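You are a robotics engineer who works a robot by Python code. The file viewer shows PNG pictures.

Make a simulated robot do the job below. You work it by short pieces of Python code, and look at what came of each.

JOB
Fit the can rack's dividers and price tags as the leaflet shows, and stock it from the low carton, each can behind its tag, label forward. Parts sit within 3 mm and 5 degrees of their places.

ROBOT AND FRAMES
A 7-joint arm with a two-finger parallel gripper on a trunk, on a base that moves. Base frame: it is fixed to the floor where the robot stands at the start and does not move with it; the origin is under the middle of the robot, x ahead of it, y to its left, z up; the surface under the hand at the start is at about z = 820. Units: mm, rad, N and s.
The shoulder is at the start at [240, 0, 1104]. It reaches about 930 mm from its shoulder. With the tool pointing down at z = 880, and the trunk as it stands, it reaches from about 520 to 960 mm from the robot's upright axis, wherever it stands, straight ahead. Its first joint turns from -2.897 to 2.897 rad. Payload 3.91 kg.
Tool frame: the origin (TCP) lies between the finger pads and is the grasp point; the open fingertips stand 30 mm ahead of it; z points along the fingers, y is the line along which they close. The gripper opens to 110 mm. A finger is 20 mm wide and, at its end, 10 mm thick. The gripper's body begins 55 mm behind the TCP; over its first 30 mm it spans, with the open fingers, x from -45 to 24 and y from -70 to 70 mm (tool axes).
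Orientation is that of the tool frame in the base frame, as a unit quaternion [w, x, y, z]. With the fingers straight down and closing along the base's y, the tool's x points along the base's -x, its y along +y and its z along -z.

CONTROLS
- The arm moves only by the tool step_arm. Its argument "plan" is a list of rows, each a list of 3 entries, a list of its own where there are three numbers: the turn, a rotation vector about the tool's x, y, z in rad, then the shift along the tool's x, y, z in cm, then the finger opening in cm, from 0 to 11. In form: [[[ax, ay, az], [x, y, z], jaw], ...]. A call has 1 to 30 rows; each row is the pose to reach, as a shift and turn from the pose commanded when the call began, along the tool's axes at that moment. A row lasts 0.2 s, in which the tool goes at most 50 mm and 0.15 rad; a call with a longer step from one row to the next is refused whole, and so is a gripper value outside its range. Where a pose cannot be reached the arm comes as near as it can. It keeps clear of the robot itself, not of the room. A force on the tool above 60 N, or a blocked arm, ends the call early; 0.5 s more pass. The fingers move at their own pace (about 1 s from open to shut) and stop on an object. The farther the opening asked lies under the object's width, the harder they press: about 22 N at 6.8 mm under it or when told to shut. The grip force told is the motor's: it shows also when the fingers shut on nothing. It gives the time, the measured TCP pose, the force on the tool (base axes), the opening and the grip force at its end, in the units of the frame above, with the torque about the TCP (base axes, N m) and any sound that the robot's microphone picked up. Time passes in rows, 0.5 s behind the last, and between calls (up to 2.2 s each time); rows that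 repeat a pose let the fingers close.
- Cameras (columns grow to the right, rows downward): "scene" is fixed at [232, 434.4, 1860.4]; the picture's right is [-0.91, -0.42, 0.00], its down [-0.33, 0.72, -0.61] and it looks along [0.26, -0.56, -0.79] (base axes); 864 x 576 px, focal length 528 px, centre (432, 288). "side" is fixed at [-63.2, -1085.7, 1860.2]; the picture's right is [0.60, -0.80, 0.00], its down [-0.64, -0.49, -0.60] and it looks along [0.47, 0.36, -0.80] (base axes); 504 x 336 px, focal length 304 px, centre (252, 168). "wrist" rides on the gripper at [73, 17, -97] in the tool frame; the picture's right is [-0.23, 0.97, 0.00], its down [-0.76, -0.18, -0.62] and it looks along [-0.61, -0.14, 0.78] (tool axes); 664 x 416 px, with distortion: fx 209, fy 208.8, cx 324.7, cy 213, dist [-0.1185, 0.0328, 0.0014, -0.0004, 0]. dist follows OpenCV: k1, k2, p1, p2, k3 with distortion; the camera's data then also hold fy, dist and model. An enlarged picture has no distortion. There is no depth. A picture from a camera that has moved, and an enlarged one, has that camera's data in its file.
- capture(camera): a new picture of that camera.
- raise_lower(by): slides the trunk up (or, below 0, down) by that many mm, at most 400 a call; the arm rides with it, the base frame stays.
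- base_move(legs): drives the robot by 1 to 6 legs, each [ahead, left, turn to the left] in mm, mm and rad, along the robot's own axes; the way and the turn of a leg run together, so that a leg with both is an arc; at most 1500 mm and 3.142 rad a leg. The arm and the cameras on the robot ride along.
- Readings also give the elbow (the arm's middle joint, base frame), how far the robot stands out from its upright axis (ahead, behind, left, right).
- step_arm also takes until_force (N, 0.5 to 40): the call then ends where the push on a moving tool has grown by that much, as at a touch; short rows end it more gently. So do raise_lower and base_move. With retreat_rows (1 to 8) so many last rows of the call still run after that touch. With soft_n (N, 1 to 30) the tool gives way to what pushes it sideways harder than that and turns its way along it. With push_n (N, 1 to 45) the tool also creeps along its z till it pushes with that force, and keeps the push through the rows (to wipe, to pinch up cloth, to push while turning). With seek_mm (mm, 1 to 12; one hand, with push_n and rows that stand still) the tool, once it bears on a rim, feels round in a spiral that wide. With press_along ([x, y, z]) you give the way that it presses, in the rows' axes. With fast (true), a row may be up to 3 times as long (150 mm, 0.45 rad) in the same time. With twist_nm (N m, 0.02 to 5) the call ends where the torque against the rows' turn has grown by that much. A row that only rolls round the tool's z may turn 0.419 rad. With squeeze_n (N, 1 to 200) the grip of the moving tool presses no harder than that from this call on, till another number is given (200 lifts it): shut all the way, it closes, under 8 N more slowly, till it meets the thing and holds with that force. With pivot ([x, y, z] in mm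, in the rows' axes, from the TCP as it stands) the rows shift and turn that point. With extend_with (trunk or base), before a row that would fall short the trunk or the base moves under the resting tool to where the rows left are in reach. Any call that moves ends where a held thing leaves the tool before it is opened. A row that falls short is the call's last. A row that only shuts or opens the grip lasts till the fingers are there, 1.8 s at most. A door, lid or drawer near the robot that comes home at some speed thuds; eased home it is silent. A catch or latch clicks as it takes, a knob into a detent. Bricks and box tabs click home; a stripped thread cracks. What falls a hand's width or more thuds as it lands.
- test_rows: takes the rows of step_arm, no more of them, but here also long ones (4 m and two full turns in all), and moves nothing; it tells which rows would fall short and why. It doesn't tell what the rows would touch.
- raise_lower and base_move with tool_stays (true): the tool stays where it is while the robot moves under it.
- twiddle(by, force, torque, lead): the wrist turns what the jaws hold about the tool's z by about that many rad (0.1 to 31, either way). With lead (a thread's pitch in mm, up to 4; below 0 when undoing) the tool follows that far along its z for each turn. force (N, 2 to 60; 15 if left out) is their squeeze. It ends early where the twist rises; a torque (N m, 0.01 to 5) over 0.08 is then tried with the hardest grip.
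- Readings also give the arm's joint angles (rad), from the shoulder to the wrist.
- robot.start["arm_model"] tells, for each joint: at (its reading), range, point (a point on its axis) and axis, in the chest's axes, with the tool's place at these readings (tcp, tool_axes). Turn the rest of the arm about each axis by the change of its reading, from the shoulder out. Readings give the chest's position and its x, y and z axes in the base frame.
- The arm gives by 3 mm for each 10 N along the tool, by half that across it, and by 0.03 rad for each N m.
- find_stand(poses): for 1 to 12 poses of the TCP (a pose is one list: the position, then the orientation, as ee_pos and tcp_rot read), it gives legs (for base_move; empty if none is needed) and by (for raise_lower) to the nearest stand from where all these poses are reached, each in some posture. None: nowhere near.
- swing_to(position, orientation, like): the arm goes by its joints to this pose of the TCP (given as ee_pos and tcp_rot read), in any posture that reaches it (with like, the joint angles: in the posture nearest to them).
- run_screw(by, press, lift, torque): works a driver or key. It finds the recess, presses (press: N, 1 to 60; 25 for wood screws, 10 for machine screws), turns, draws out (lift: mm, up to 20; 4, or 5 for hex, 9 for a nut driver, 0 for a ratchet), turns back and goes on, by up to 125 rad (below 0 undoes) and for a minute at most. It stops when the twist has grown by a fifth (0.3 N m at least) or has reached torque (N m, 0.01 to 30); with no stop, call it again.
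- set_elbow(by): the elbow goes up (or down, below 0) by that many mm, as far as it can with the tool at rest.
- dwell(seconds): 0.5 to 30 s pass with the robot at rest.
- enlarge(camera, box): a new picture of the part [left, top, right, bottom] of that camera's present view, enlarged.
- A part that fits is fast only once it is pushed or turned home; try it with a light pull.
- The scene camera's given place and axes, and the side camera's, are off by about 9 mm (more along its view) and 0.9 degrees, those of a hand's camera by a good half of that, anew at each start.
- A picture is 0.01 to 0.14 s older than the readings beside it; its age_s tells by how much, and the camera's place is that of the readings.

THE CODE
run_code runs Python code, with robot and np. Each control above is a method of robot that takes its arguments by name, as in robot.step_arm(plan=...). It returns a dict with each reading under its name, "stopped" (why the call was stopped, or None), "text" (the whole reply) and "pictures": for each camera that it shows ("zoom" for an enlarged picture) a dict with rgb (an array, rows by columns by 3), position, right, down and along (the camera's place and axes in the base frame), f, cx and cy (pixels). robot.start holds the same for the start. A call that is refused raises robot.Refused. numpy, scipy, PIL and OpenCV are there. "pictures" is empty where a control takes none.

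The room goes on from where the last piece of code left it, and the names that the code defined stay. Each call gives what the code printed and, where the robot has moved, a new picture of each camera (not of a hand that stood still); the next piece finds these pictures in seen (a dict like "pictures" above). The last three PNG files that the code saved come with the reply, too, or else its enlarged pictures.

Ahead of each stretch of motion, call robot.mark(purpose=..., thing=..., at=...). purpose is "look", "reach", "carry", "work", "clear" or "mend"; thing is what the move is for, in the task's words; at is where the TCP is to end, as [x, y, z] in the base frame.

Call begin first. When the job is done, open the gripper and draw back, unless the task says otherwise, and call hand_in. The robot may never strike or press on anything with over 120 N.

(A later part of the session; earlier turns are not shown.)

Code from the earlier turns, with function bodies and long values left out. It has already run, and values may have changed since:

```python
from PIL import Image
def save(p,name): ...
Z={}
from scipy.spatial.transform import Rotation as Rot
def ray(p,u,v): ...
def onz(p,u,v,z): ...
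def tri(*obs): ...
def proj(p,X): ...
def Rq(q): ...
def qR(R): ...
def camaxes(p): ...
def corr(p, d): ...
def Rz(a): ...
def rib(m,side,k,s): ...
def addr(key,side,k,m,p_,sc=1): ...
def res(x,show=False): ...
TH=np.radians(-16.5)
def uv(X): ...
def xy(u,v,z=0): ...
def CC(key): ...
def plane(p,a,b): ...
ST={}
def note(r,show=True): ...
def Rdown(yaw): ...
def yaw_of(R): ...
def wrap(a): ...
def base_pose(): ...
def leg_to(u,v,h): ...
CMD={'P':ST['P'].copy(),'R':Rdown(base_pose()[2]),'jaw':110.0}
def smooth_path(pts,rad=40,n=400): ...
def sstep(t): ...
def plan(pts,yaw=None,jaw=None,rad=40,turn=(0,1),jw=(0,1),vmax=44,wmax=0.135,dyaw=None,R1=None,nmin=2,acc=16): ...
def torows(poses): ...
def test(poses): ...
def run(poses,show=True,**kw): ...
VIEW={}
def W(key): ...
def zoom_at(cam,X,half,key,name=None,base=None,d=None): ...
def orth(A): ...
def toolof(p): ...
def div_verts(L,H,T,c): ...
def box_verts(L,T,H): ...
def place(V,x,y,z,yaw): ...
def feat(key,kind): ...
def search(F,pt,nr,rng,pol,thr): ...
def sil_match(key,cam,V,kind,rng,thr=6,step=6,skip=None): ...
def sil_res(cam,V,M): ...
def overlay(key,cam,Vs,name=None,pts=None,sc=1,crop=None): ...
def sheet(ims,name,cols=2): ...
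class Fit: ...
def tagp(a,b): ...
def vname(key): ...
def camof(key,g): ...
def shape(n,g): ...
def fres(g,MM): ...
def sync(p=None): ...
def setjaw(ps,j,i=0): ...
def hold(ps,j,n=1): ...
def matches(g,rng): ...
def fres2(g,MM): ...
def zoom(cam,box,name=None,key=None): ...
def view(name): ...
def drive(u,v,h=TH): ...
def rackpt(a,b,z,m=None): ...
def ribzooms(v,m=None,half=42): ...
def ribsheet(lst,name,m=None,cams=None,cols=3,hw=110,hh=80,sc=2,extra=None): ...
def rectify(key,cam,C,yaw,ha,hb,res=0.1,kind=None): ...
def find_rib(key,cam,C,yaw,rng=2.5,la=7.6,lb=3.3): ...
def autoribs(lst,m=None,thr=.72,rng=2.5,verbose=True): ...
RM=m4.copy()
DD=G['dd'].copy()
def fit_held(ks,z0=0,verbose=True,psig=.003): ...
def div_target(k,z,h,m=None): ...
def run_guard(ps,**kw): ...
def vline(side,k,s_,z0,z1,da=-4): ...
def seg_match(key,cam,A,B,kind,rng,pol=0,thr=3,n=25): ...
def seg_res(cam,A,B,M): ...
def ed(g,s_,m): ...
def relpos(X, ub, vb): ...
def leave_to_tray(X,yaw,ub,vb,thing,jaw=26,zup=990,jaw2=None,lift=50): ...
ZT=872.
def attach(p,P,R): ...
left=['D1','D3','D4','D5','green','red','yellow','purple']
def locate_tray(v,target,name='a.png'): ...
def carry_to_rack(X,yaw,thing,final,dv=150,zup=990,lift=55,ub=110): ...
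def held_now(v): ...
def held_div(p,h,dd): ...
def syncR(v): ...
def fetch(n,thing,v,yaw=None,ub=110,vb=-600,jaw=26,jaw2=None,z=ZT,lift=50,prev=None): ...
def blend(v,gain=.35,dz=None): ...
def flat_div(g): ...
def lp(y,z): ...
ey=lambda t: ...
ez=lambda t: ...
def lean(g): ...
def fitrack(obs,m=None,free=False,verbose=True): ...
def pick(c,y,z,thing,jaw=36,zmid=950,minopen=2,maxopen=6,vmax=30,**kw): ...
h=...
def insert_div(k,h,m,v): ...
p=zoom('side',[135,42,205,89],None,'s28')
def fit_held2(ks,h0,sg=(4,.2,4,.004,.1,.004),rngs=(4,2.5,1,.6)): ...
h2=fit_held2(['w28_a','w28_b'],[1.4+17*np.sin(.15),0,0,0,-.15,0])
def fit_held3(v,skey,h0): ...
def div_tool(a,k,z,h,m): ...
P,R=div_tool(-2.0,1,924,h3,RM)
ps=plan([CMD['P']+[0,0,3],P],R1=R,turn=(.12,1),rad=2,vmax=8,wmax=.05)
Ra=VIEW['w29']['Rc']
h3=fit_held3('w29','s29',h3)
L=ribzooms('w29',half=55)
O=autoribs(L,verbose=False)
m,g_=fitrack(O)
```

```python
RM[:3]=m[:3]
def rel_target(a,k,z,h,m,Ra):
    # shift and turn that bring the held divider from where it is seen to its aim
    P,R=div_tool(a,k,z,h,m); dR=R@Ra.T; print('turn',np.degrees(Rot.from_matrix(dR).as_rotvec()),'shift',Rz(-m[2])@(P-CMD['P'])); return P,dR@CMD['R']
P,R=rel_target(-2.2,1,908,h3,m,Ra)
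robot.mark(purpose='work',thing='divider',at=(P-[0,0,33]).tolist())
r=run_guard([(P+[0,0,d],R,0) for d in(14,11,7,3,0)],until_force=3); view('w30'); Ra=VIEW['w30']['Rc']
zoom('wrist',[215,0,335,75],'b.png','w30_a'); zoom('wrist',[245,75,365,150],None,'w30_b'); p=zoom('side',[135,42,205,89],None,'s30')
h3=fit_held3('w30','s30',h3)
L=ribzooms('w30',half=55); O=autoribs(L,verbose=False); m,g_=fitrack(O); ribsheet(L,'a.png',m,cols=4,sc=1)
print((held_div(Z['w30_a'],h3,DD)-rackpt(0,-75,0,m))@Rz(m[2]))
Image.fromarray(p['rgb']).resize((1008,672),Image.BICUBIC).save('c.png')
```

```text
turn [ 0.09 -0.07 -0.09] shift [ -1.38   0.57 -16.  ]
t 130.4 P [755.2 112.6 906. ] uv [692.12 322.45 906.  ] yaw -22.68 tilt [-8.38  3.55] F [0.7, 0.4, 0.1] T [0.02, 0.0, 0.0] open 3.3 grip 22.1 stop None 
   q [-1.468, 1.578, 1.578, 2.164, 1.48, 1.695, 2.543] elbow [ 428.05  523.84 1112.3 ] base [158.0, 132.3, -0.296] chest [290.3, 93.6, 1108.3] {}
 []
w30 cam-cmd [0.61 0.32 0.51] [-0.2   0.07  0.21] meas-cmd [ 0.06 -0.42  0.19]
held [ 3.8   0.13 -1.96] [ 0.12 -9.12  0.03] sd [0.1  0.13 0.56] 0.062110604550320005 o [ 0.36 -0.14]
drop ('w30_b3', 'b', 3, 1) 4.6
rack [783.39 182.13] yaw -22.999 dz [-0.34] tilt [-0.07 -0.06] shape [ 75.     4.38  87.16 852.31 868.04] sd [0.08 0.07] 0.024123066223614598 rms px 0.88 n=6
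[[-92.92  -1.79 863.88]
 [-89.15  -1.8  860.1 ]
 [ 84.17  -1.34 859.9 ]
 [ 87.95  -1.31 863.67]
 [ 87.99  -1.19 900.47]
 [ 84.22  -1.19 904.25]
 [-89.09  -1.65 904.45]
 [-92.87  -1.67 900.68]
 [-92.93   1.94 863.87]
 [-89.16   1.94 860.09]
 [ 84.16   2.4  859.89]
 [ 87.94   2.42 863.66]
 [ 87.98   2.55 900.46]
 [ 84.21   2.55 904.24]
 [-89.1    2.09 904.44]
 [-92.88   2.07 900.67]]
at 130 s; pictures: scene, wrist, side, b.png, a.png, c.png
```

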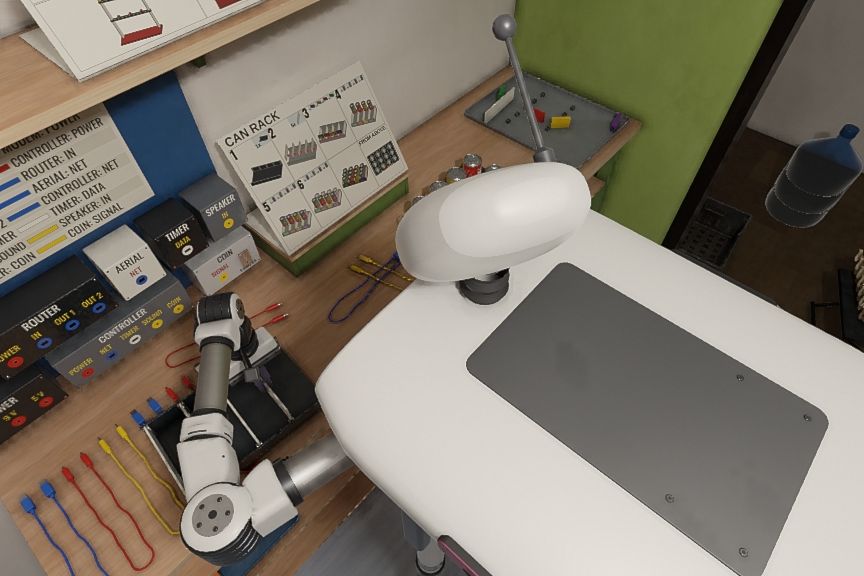

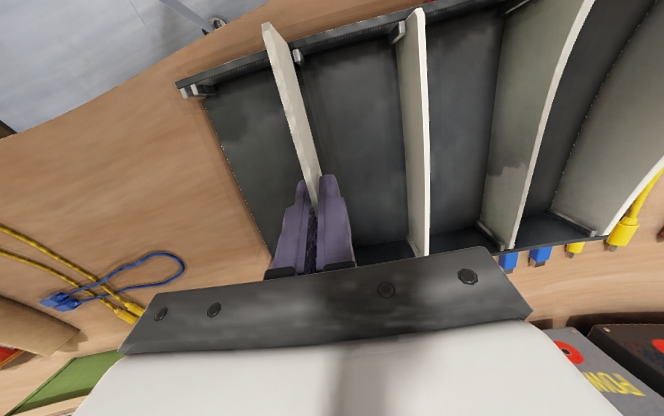

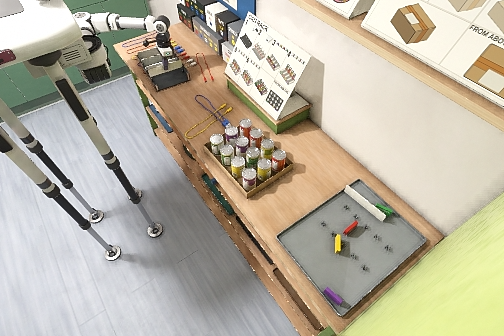

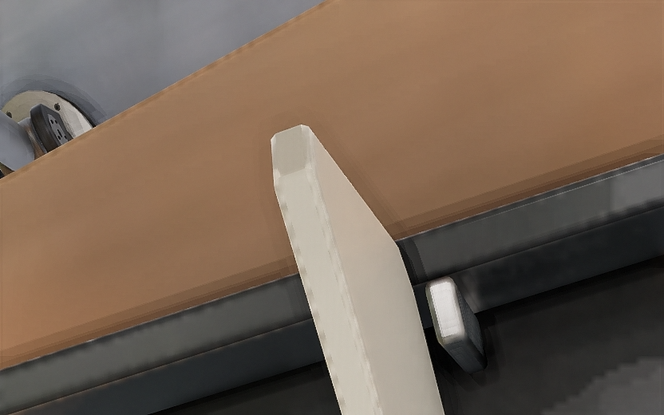

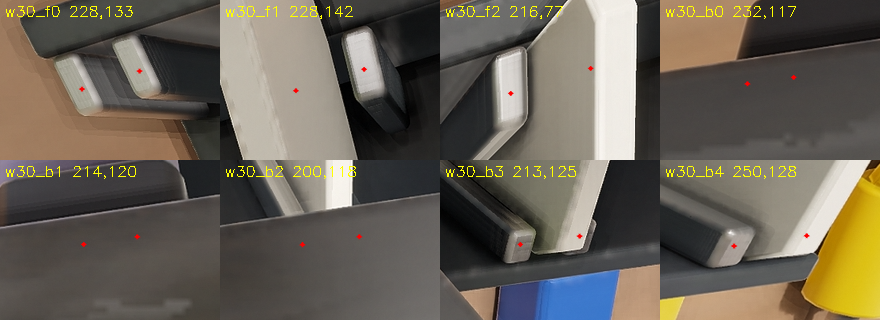

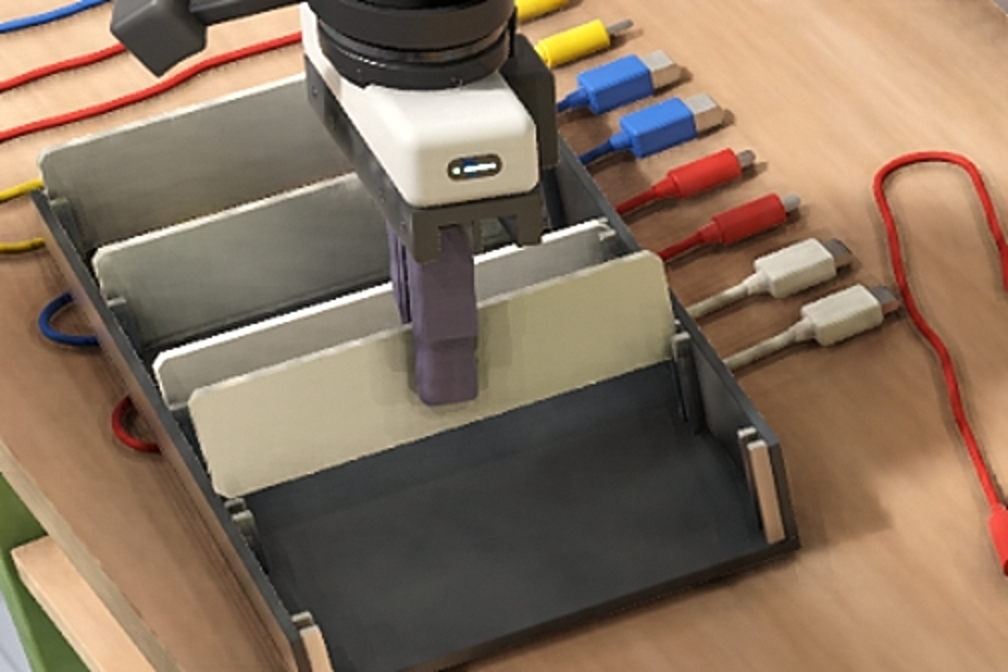

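```python
cam=CC('w30_a')
for nm,px,z in(('foot',(600,278),826.8),('foot',(200,395),826.8),('inner top',(600,216),855),('inner top',(200,349),855),('outer top',(600,174),855),('outer top',(200,307),855)):
    print(nm,(onz(cam,*px,z)-rackpt(0,-75,0,m))@Rz(m[2]),(onz(cam,*px,z+2)-rackpt(0,-75,0,m))@Rz(m[2]))
RM[:3]=m[:3]
P,R=rel_target(0.15,1,908,h3,m,Ra)
zc=P[2]-33
r=run_guard([(P+[0,0,-d],R,0) for d in(1,2,4,8,14,21,28,32,35,38)],until_force=3); print(CMD['P'][2],zc)
zoom('wrist',[215,0,335,75],'b.png','w31_a'); p=zoom('side',[135,42,205,89],None,'s31'); Image.fromarray(p['rgb']).resize((1008,672),Image.BICUBIC).save('c.png')
```

```text
foot [-90.82  25.92 826.8 ] [-90.44  25.87 828.8 ]
foot [-91.75 -40.42 826.8 ] [-91.37 -39.74 828.8 ]
inner top [-91.42  26.52 855.  ] [-90.96  26.45 857.  ]
inner top [-90.98 -28.65 855.  ] [-90.53 -28.   857.  ]
outer top [-95.25  27.37 855.  ] [-94.75  27.29 857.  ]
outer top [-95.08 -26.75 855.  ] [-94.58 -26.12 857.  ]
turn [ 0.15 -0.13 -0.15] shift [ 2.59 -0.47 -0.34]
t 133.0 P [757.7 112.  874. ] uv [694.69 322.59 874.  ] yaw -22.67 tilt [-8.25  3.64] F [0.7, -0.3, 0.2] T [-0.02, -0.05, -0.03] open 3.3 grip 21.7 stop stopped in row 10: the force on the tool changed by as much as was asked; the commanded pose now lies on the row's line, as far along as the tool got 
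   q [-1.459, 1.543, 1.648, 2.152, 1.548, 1.655, 2.548] elbow [ 428.17  520.96 1096.8 ] base [158.0, 132.3, -0.296] chest [290.3, 93.6, 1108.3] {}
['t: 133.0', 'ee_pos: [757.7, 112.0, 874.0]'] ["stopped in row 10: the force on the tool changed by as much as was asked; the commanded pose now lies on the row's line, as far along as the tool got"]
874.0301336710603 872.4659875337459
at 133 s; pictures: scene, wrist, side, b.png, c.png
```

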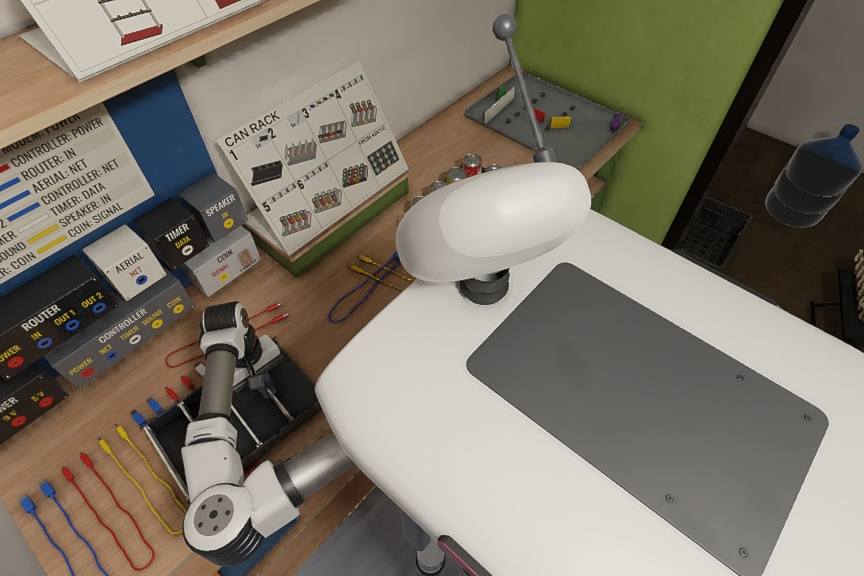

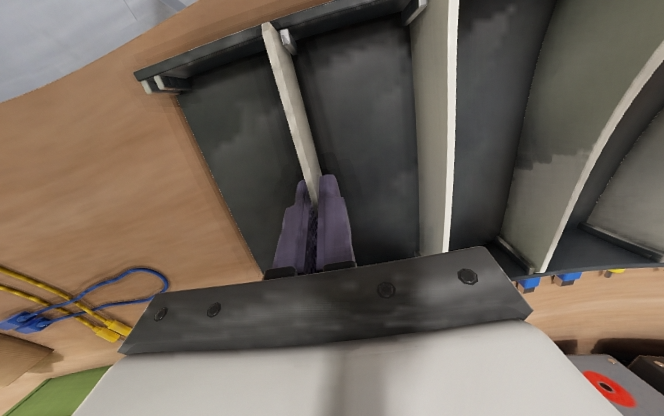

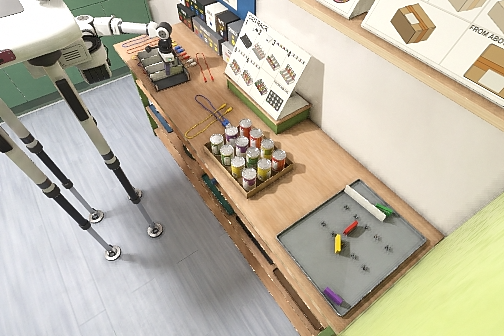

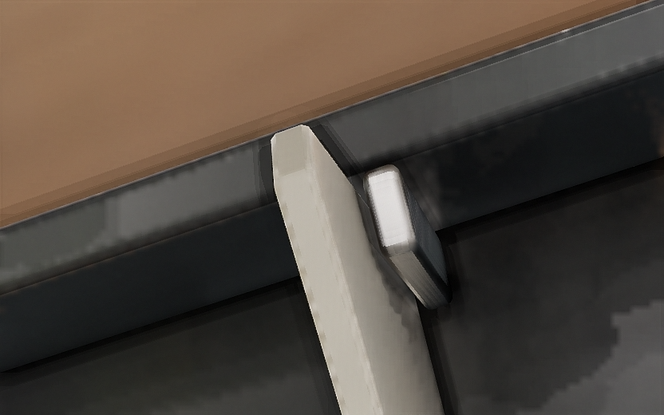

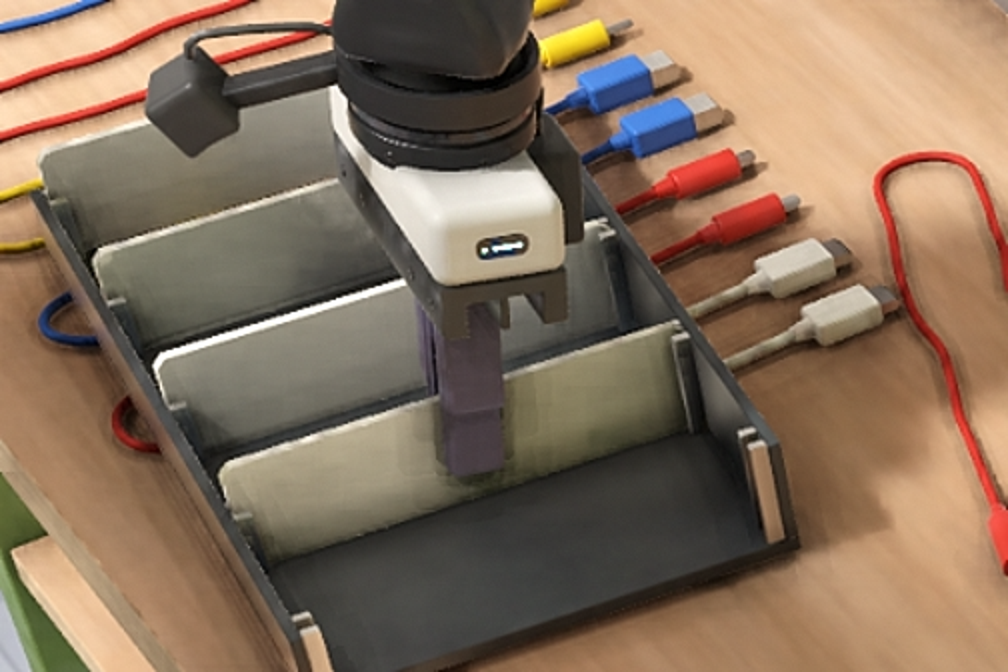

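```python
CMD['P'][2]=873.4
def leave_to_tray(X,yaw,ub,vb,thing,jaw=26,zup=990,jaw2=None,lift=50):
    robot.mark(purpose='clear',thing=thing,at=[*CMD['P'][:2].tolist(),zup])
    X=np.array([X[0],X[1],zup]); U=uv(X); U[0]=min(U[0],800); X=xy(*U)
    T=relpos(X,ub,vb); y=yaw+(base_pose()[2]-TH)
    CMD['jaw']=jaw; first=hold([],jaw,1); dy=y-yaw_of(CMD['R']); print('dyaw',np.degrees(dy))
    kw=dict(R1=Rdown(y)) if abs(dy)<3.0 else dict(dyaw=dy)
    ps=plan([[*CMD['P'][:2],zup],T],turn=(.15,1),rad=zup-CMD['P'][2]-lift,**kw)
    if jaw2: ps=setjaw(ps,jaw2,4)
    test(first+ps); r=run(first+ps)
    if r['stopped']: return r
    return X
c,y=fetch('D1','divider','w32',jaw=26,jaw2=36); blend('w32',.5)
robot.mark(purpose='reach',thing='divider',at=[*c.tolist(),ZT])
r=run(plan([[*c,955]],R1=Rdown(y)))
c,y=locate_tray('w33','D1'); print(c,np.degrees(y),CMD['P'])
```

```text
dyaw 101.29898199211966
every row is in reach
t 137.8 P [ 749.  -294.8  988.6] uv [801.88 -69.93 988.6 ] yaw 78.72 tilt [-0.22  0.27] F [-0.1, -1.4, 0.0] T [-0.01, 0.01, 0.01] open 36.4 grip 0.0 stop None 
   q [-0.398, 1.897, 1.634, 1.738, 1.251, 1.463, 0.162] elbow [ 682.93  268.62 1223.7 ] base [158.0, 132.3, -0.296] chest [290.7, 93.6, 1110.3] {}
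   meas-cmd [ 2.06  0.01 -1.4 ] [0.27 0.22 0.55]
t 144.0 P [  523.4 -1034.9   988.9] uv [ 795.77 -843.63  988.9 ] yaw 78.55 tilt [-0.23  0.1 ] F [0.0, -0.5, -0.8] T [0.01, -0.01, -0.05] open 36.4 grip 0.1 stop None 
   q [-0.4, 1.899, 1.632, 1.74, 1.251, 1.461, 0.164] elbow [ 674.18 -505.33 1226.8 ] base [-69.9, -601.6, -0.296] chest [65.6, -646.5, 1110.1] {}
base at [ 106.22 -599.95    0.  ] -17.03069964191929 spread [-2.11 -1.05  0.  ] [ 1.56  0.8  -0.18] [ 0.55  0.24 -1.1 ]
w32 cam-cmd [ 1.56  0.8  -0.18] [0.16 0.12 0.39] meas-cmd [ 0.55  0.24 -1.1 ]
tray [0.34 2.01 0.12] 0.014530780301206038 own [0.16 0.04] -0.15745987426074834 n 378 med 0.13
[  664.56 -1069.88] 78.39577751710702
t 145.6 P [  665.2 -1068.7   952.6] uv [ 941.33 -835.76  952.6 ] yaw 78.39 tilt [-0.31  0.19] F [-0.6, -0.5, 0.8] T [-0.01, -0.04, -0.03] open 36.4 grip 0.0 stop None 
   q [-0.199, 1.765, 1.735, 1.143, 1.321, 1.511, 0.555] elbow [ 700.32 -568.93 1175.3 ] base [-69.9, -601.4, -0.296] chest [66.3, -646.3, 1110.4] {}
   meas-cmd [ 0.64  1.18 -2.4 ] [ 0.19  0.31 -0.  ]
w33 cam-cmd [ 1.02  0.85 -0.71] [0.08 0.37 0.1 ] meas-cmd [ 0.64  1.18 -2.4 ]
tray [-0.95  1.55  0.3 ] 0.2133371910116523 own [ 0.27 -0.31] -0.21354256650690462 n 417 med 0.16
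[  663.38 -1070.68] 78.53850123557132 [  664.56 -1069.88   955.  ]
at 146 s; pictures: scene, wrist, side, a.png
```

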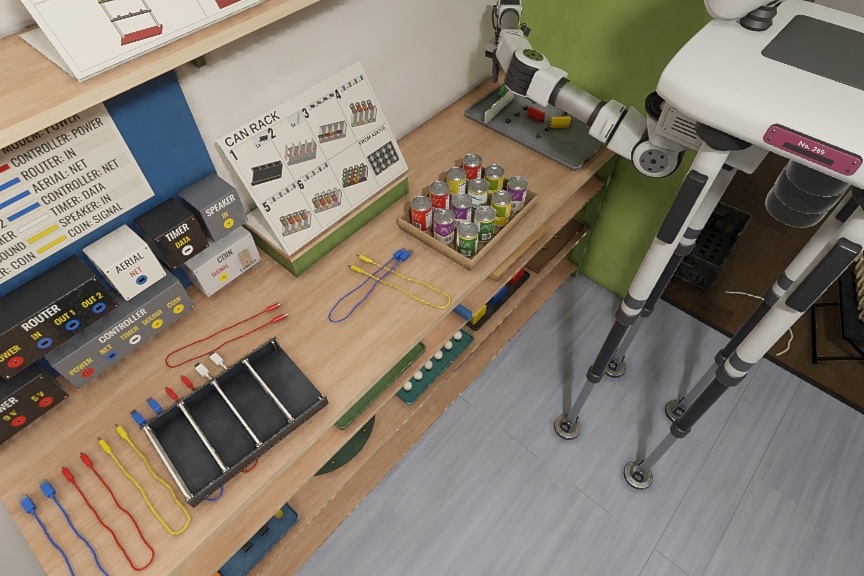

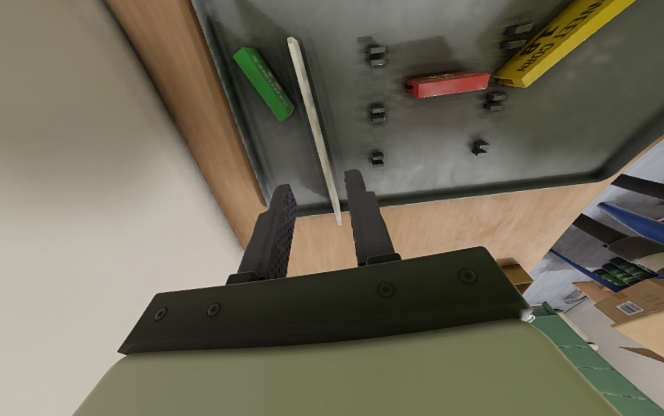

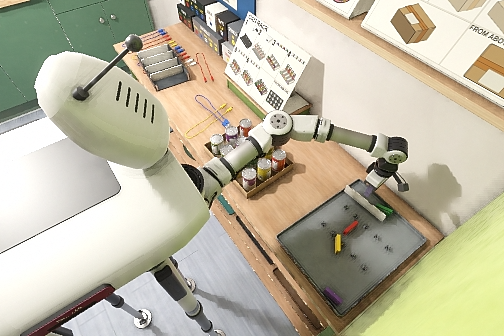

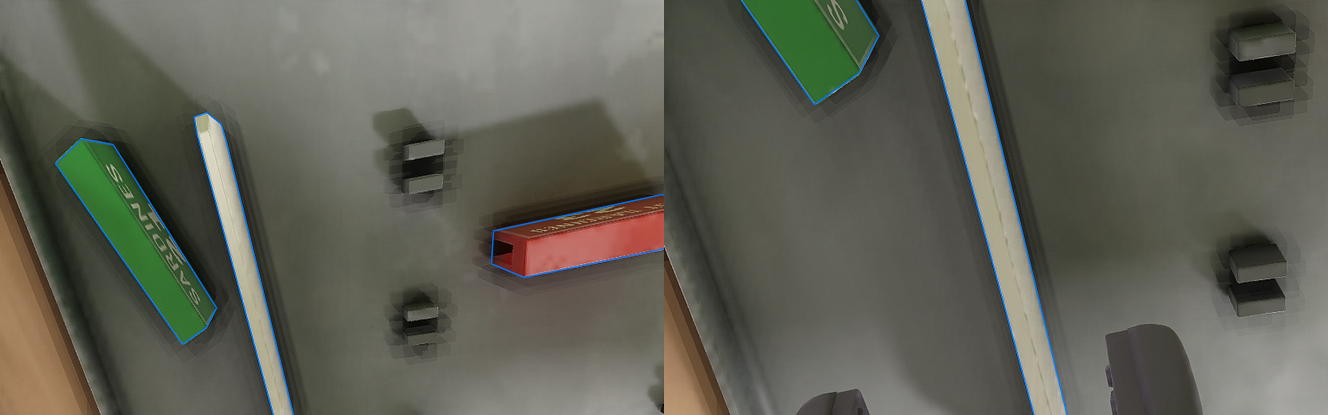

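```python
blend('w33',.5)
ok=pick(c,y,ZT,'divider'); print(ok)
if ok:
    left.remove('D1'); h=held_now('w34')
    ok=carry_to_rack(rackpt(-2,-150,990),RM[2],'divider',rackpt(0,-150,875),lift=65)
if ok:
    view('w35'); blend('w35'); h=held_now('w35'); zoom('side',[135,35,205,82],None,'s35'); h3=fit_held3('w35','s35',h)
    L=ribzooms('w35',half=55); O=autoribs(L,verbose=False,rng=3.5); m,_=fitrack(O); ribsheet(L,'a.png',m,cols=5,sc=1)
```

```text
t 147.7 P [  663.5 -1069.    871.3] uv [ 939.79 -836.53  871.3 ] yaw 78.97 tilt [-0.31  0.19] F [0.7, 0.2, 0.7] T [0.0, 0.02, -0.02] open 3.2 grip 21.9 stop None 
   q [-0.194, 1.658, 1.803, 1.159, 1.393, 1.4, 0.529] elbow [ 706.09 -572.54 1130.9 ] base [-69.9, -601.4, -0.296] chest [66.3, -646.4, 1110.4] {}
   meas-cmd [ 0.12  1.68 -0.7 ] [0.19 0.31 0.43]
True
held [-0.16 -0.05 -0.66] [-0.14 -0.26 -0.11] sd [0.12 0.15 0.6 ] n 133 med 0.09839806498210635
every row is in reach
t 152.0 P [ 521.3 -629.7  990.9] uv [ 678.68 -455.71  990.9 ] yaw -23.43 tilt [-0.18  0.27] F [0.4, -0.4, -0.3] T [-0.02, 0.0, -0.02] open 3.1 grip 22.1 stop None 
   q [-1.564, 1.681, 1.365, 2.255, 1.356, 1.663, 2.541] elbow [ 385.   -243.79 1158.6 ] base [-69.8, -601.4, -0.296] chest [66.4, -646.4, 1110.4] {}
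   meas-cmd [-0.21 -0.73  0.9 ] [0.27 0.18 0.1 ]
t 157.8 P [723.1  49.1 990.2] uv [679.38 252.45 990.2 ] yaw -22.84 tilt [-0.07  0.25] F [0.5, 0.9, -1.2] T [-0.03, -0.02, 0.01] open 3.1 grip 22.5 stop None 
   q [-1.564, 1.681, 1.365, 2.255, 1.356, 1.663, 2.539] elbow [ 389.6   461.04 1157.4 ] base [135.1, 66.5, -0.292] chest [269.5, 30.0, 1109.9] {}
base at [109.58 105.44   0.  ] -16.553805677711548 spread [0.62 1.3  0.  ] [ 0.1  -0.47  0.77] [-0.73 -0.83  0.2 ]
w35 cam-cmd [ 0.1  -0.47  0.77] [ 0.24  0.04 -0.02] meas-cmd [-0.73 -0.83  0.2 ]
held [-0.15 -0.05 -0.39] [-0.02 -0.27 -0.08] sd [0.12 0.15 0.6 ] n 134 med 0.12676867562261407
held [-0.53  0.25 -1.71] [0.21 0.07 0.03] sd [0.08 0.12 0.46] 0.056195104445157455 o [ 1.66 -0.5 ]
drop ('w35_b2', 'b', 2, 1) 10.3
drop ('w35_b3', 'b', 3, 1) 6.0
drop ('w35_b4', 'b', 4, 1) 6.1
rack [783.11 182.2 ] yaw -23.109 dz [-0.82] tilt [-0.  -0.1] shape [ 75.     4.38  87.16 852.31 868.04] sd [0.1 0.1] 0.03645838728153161 rms px 0.96 n=7
at 158 s; pictures: scene, wrist, side, a.png
```

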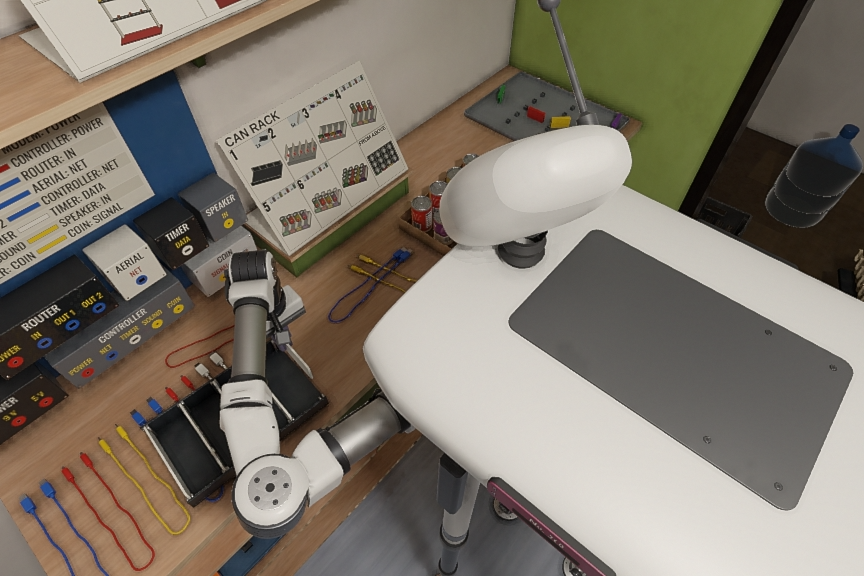

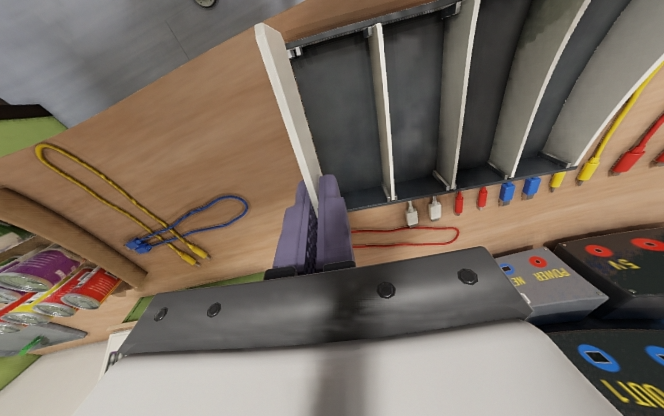

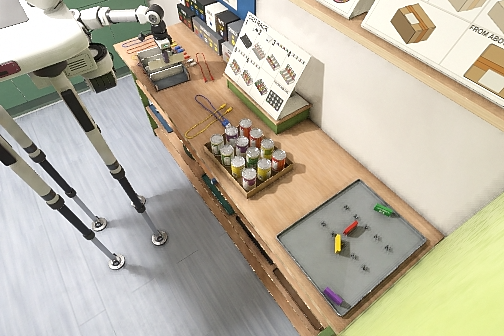

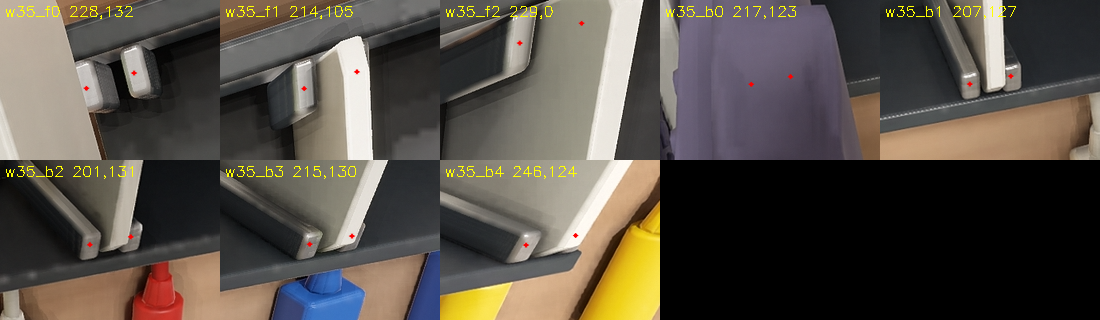

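```python
RM[:3]=m[:3]; h3=np.r_[-.45,.1,-1.0,np.radians([.1,0,0])]
P,R=div_tool(-2,0,923,h3,RM)
r=run(plan([P+[0,0,25],P],R1=R,turn=(0,.6),rad=15,vmax=35)); view('w36'); Ra=VIEW['w36']['Rc']
L=ribzooms('w36',half=55); O=autoribs(L,verbose=False); m,g_=fitrack(O); ribsheet(L,'a.png',m,cols=4,sc=1)
P1,R1=rel_target(-1.8,0,923,h3,m,Ra); P2,_=rel_target(0.1,0,923,h3,m,Ra)
if len(O)>=5 and np.linalg.norm(P1-CMD['P'])<2.5:
    RM[:3]=m[:3]; robot.mark(purpose='work',thing='divider',at=(P2-[0,0,48]).tolist())
    ps=[(P1-[0,0,d],R1,0) for d in(2,6,10)]+[((P1+P2)/2-[0,0,13],R1,0)]+[(P2-[0,0,d],R1,0) for d in(15,17,20,25,32,39,44,48,51,53)]
    r=run_guard(ps,until_force=3.5); print(CMD['P'][2])
    zoom('wrist',[215,0,335,75],'b.png','w37_a'); p=zoom('side',[135,42,205,89],None,'s37'); Image.fromarray(p['rgb']).resize((1008,672),Image.BICUBIC).save('c.png')
```

```text
t 159.0 P [722.3  44.3 922. ] uv [679.97 247.62 922.  ] yaw -22.84 tilt [-0.04  0.36] F [0.6, 0.6, -0.1] T [0.0, 0.0, 0.05] open 3.1 grip 22.2 stop None 
   q [-1.557, 1.606, 1.536, 2.293, 1.524, 1.58, 2.517] elbow [ 389.28  460.73 1125.3 ] base [135.1, 66.4, -0.292] chest [269.4, 29.9, 1109.9] {}
   meas-cmd [ 0.36 -0.8   0.  ] [0.27 0.08 0.26]
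w36 cam-cmd [ 1.11 -0.27  0.44] [0.09 0.15 0.1 ] meas-cmd [ 0.36 -0.8   0.  ]
drop ('w36_b2', 'b', 2, 1) 6.9
rack [782.58 182.26] yaw -23.046 dz [-0.67] tilt [-0.11 -0.09] shape [ 75.     4.38  87.16 852.31 868.04] sd [0.1  0.08] 0.04101691999410709 rms px 1.07 n=5
turn [-0.09 -0.15 -0.04] shift [-0.15 -0.15  0.  ]
turn [-0.09 -0.15 -0.04] shift [ 1.75 -0.15  0.  ]
t 161.6 P [723.4  43.7 895.2] uv [681.2  247.36 895.2 ] yaw -22.84 tilt [0.05 0.22] F [0.6, 0.2, 0.0] T [0.01, 0.01, 0.0] open 3.1 grip 22.1 stop stopped in row 10: the force on the tool changed by as much as was asked; the commanded pose now lies on the row's line, as far along as the tool got 
   q [-1.553, 1.578, 1.602, 2.292, 1.588, 1.546, 2.515] elbow [ 391.68  462.49 1113.4 ] base [135.1, 66.4, -0.292] chest [269.4, 29.8, 1109.8] {}
['t: 161.6', 'ee_pos: [723.4, 43.7, 895.2]'] ["stopped in row 10: the force on the tool changed by as much as was asked; the commanded pose now lies on the row's line, as far along as the tool got"]
895.3621097920375
at 162 s; pictures: scene, wrist, side, a.png, b.png, c.png
```

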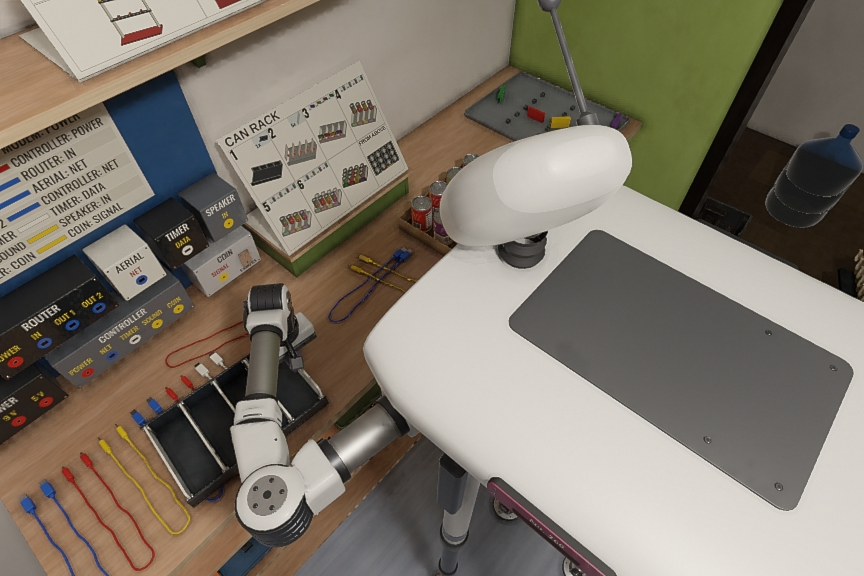

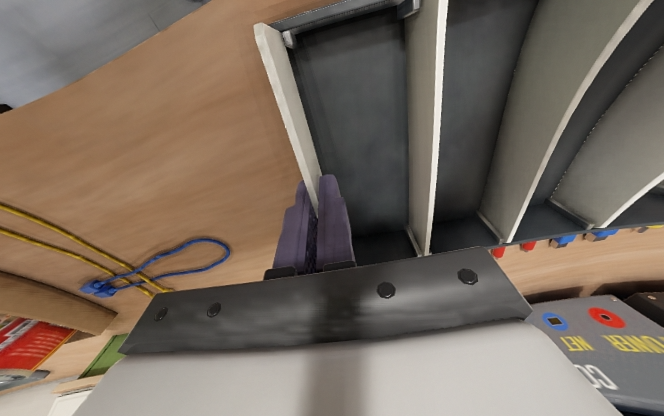

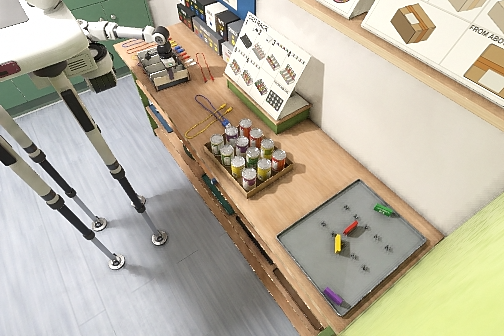

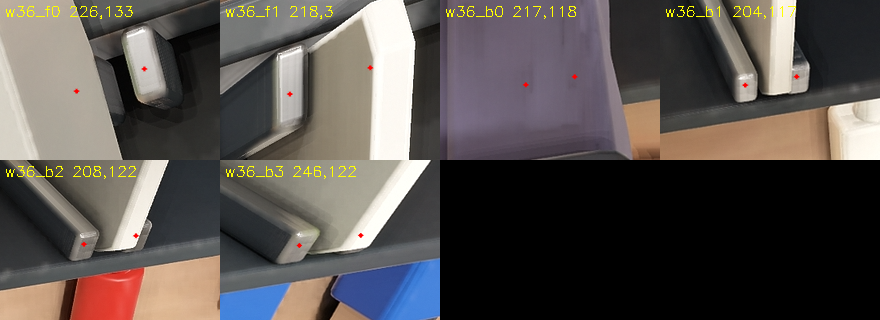

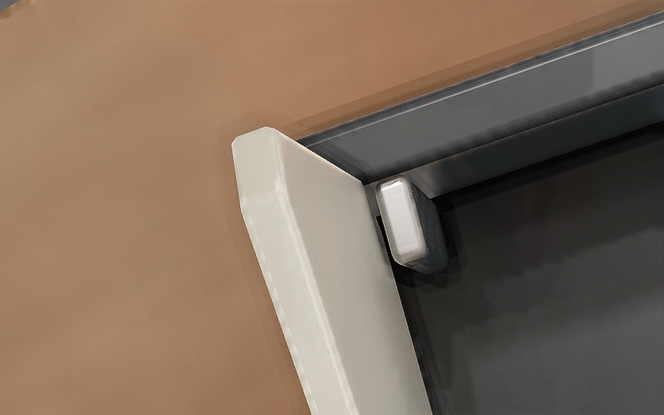

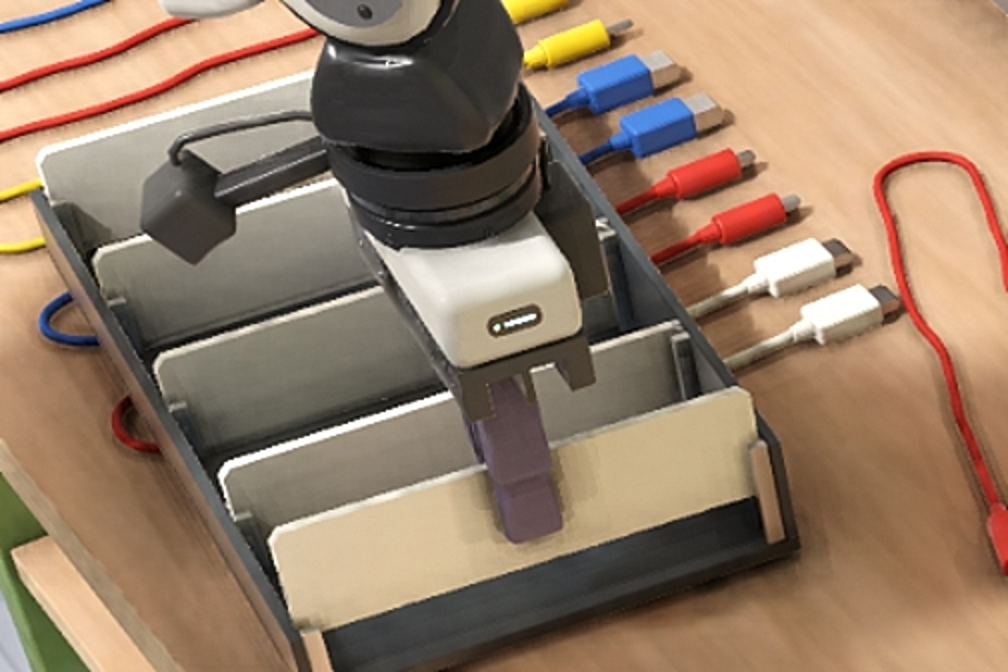

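```python
view('w37'); Ra=VIEW['w37']['Rc']; zoom('wrist',[215,0,335,75],None,'w37_a'); zoom('wrist',[245,75,365,150],None,'w37_b')
h4=fit_held3('w37','s37',h3+[-1,0,0,0,.03,0])
L=ribzooms('w37',half=55); O=autoribs(L,verbose=True); m,g_=fitrack(O); ribsheet(L,'a.png',m,cols=4,sc=2)
V=held_div(Z['w37_a'],h4,DD); print((V-rackpt(0,-150,0,m))@Rz(m[2]))
cam=CC('w37_a')
for nm,px,z in(('foot',(600,149),826.8),('inner top',(600,99),855),('outer top',(600,36),855),('outer top',(330,133),855)):
    print(nm,(onz(cam,*px,z)-rackpt(0,-150,0,m))@Rz(m[2]))
overlay('w37_a',cam,[V],'b.png',sc=2);
```

```text
w37 cam-cmd [0.07 1.05 0.16] [0.18 0.23 0.22] meas-cmd [-0.09 -0.57 -0.16]
held [-0.65  0.26 -1.6 ] [0.21 0.72 0.  ] sd [0.09 0.13 0.5 ] 0.06434003478631868 o [ 0.76 -0.39]
w37_f0 -1 [308.01 222.22] 0.39 [-0.1  1.1] x
w37_f0 1 [385.22 206.56] 0.82 [0.6 0.3] 
w37_b0 -1 [305.63 213.76] 0.18 [2.5 0.3] x
w37_b0 1 [346.06 207.78] 0.17 [ 2.5 -1.8] x
w37_b1 -1 [286.6  193.08] 0.70 [-2.5 -0.2] x
w37_b1 1 [328.73 186.74] 0.63 [-2.5 -2.5] x
w37_b2 -1 [295.05 207.68] 0.73 [-0.4 -0.5] 
w37_b2 1 [349.86 199.49] 0.74 [-0.4 -1.1] 
w37_b3 -1 [328.62 210.38] 0.70 [-0.6 -0.9] x
w37_b3 1 [414.84 197.93] 0.69 [-0.5  0.9] x
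rack [783.26 182.17] yaw -23.083 dz [-0.55] tilt [0.06 0.11] shape [ 75.     4.38  87.16 852.31 868.04] sd [0.15 0.1 ] 0.04291516654111306 rms px 1.16 n=3
[[-91.32  -2.2  853.69]
 [-87.6   -2.19 849.86]
 [ 85.69  -1.71 847.38]
 [ 89.52  -1.7  851.1 ]
 [ 90.05  -1.67 887.89]
 [ 86.33  -1.68 891.72]
 [-86.96  -2.15 894.21]
 [-90.79  -2.16 890.49]
 [-91.33   1.54 853.69]
 [-87.61   1.55 849.86]
 [ 85.68   2.02 847.37]
 [ 89.51   2.04 851.09]
 [ 90.04   2.07 887.89]
 [ 86.32   2.06 891.72]
 [-86.97   1.59 894.21]
 [-90.8    1.57 890.49]]
foot [-90.43  27.67 826.8 ]
inner top [-91.06  27.14 855.  ]
outer top [-95.24  28.08 855.  ]
outer top [-95.06  -0.11 855.  ]
at 162 s; pictures: a.png, b.png
```

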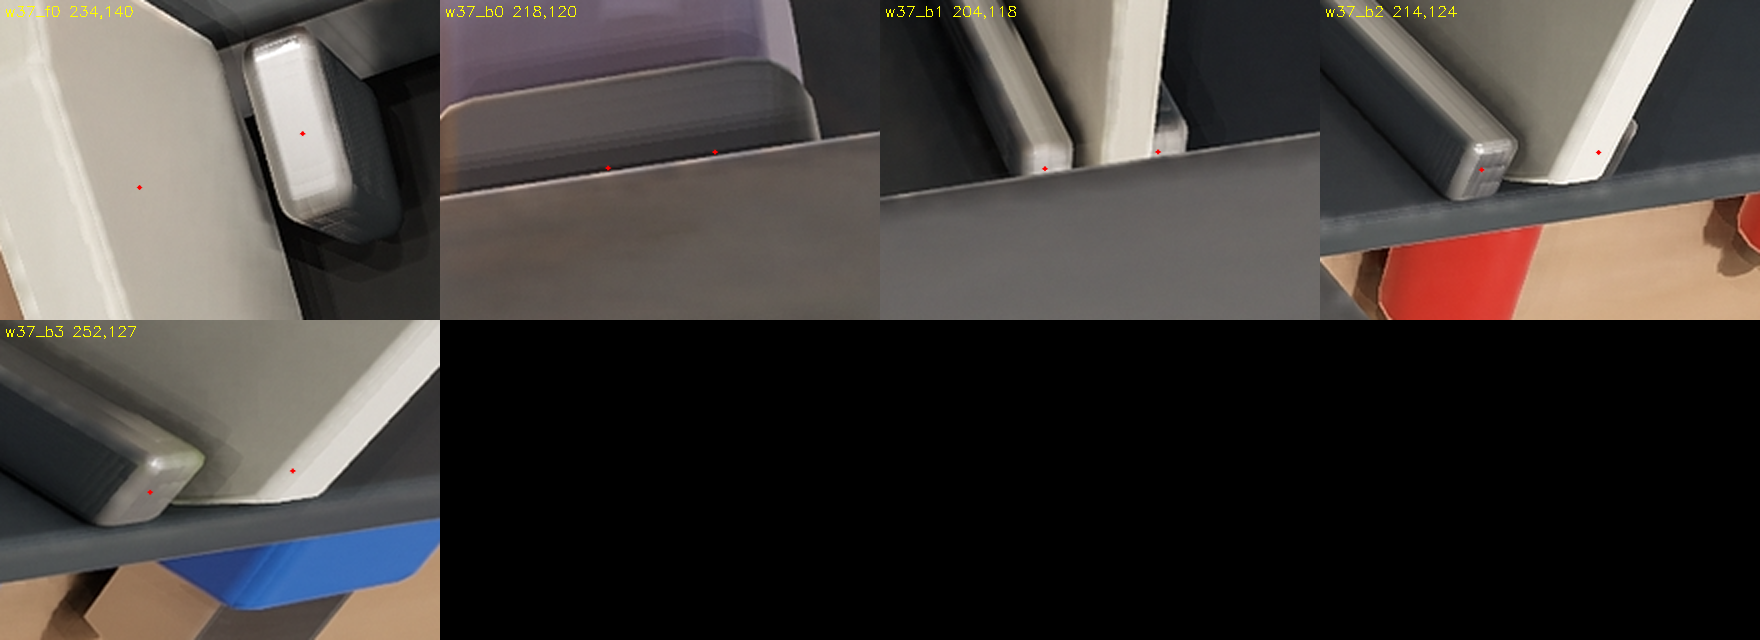

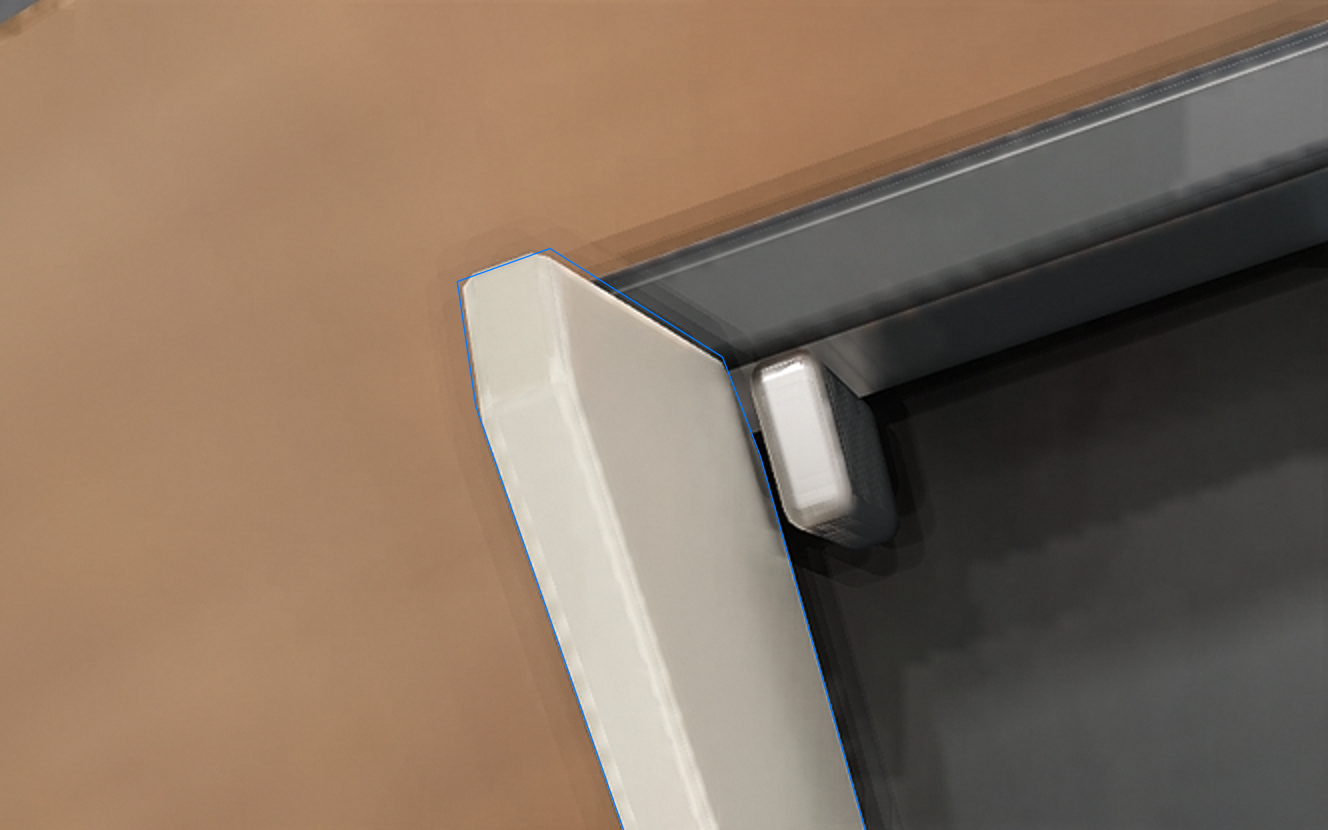

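```python
RM[:3]=m[:3]
P,R=rel_target(0.1,0,897,h4,m,Ra); P[2]=CMD['P'][2]
r=run_guard([(P+[0,0,-d],R,0) for d in(0,1,3,7,12,17,20,23,26)],until_force=5); print(CMD['P'][2])
zoom('wrist',[215,0,335,75],'b.png','w38_a'); p=zoom('side',[135,42,205,89],None,'s38'); Image.fromarray(p['rgb']).resize((1008,672),Image.BICUBIC).save('c.png')
```

```text
turn [-0.28 -0.78 -0.16] shift [0.39 0.03 0.03]
t 163.9 P [723.   45.9 875.6] uv [680.19 249.35 875.6 ] yaw -22.85 tilt [ 0.81 -0.05] F [-0.8, -0.5, 0.8] T [0.03, 0.05, -0.03] open 3.1 grip 22.1 stop stopped in row 9: the force on the tool changed by as much as was asked; the commanded pose now lies on the row's line, as far along as the tool got 
   q [-1.562, 1.555, 1.655, 2.297, 1.651, 1.51, 2.515] elbow [ 386.16  465.96 1102.8 ] base [135.1, 66.4, -0.292] chest [269.3, 29.8, 1109.8] {}
['t: 163.9', 'ee_pos: [723.0, 45.9, 875.6]'] ["stopped in row 9: the force on the tool changed by as much as was asked; the commanded pose now lies on the row's line, as far along as the tool got"]
875.1809142880072
at 164 s; pictures: scene, wrist, side, b.png, c.png
```

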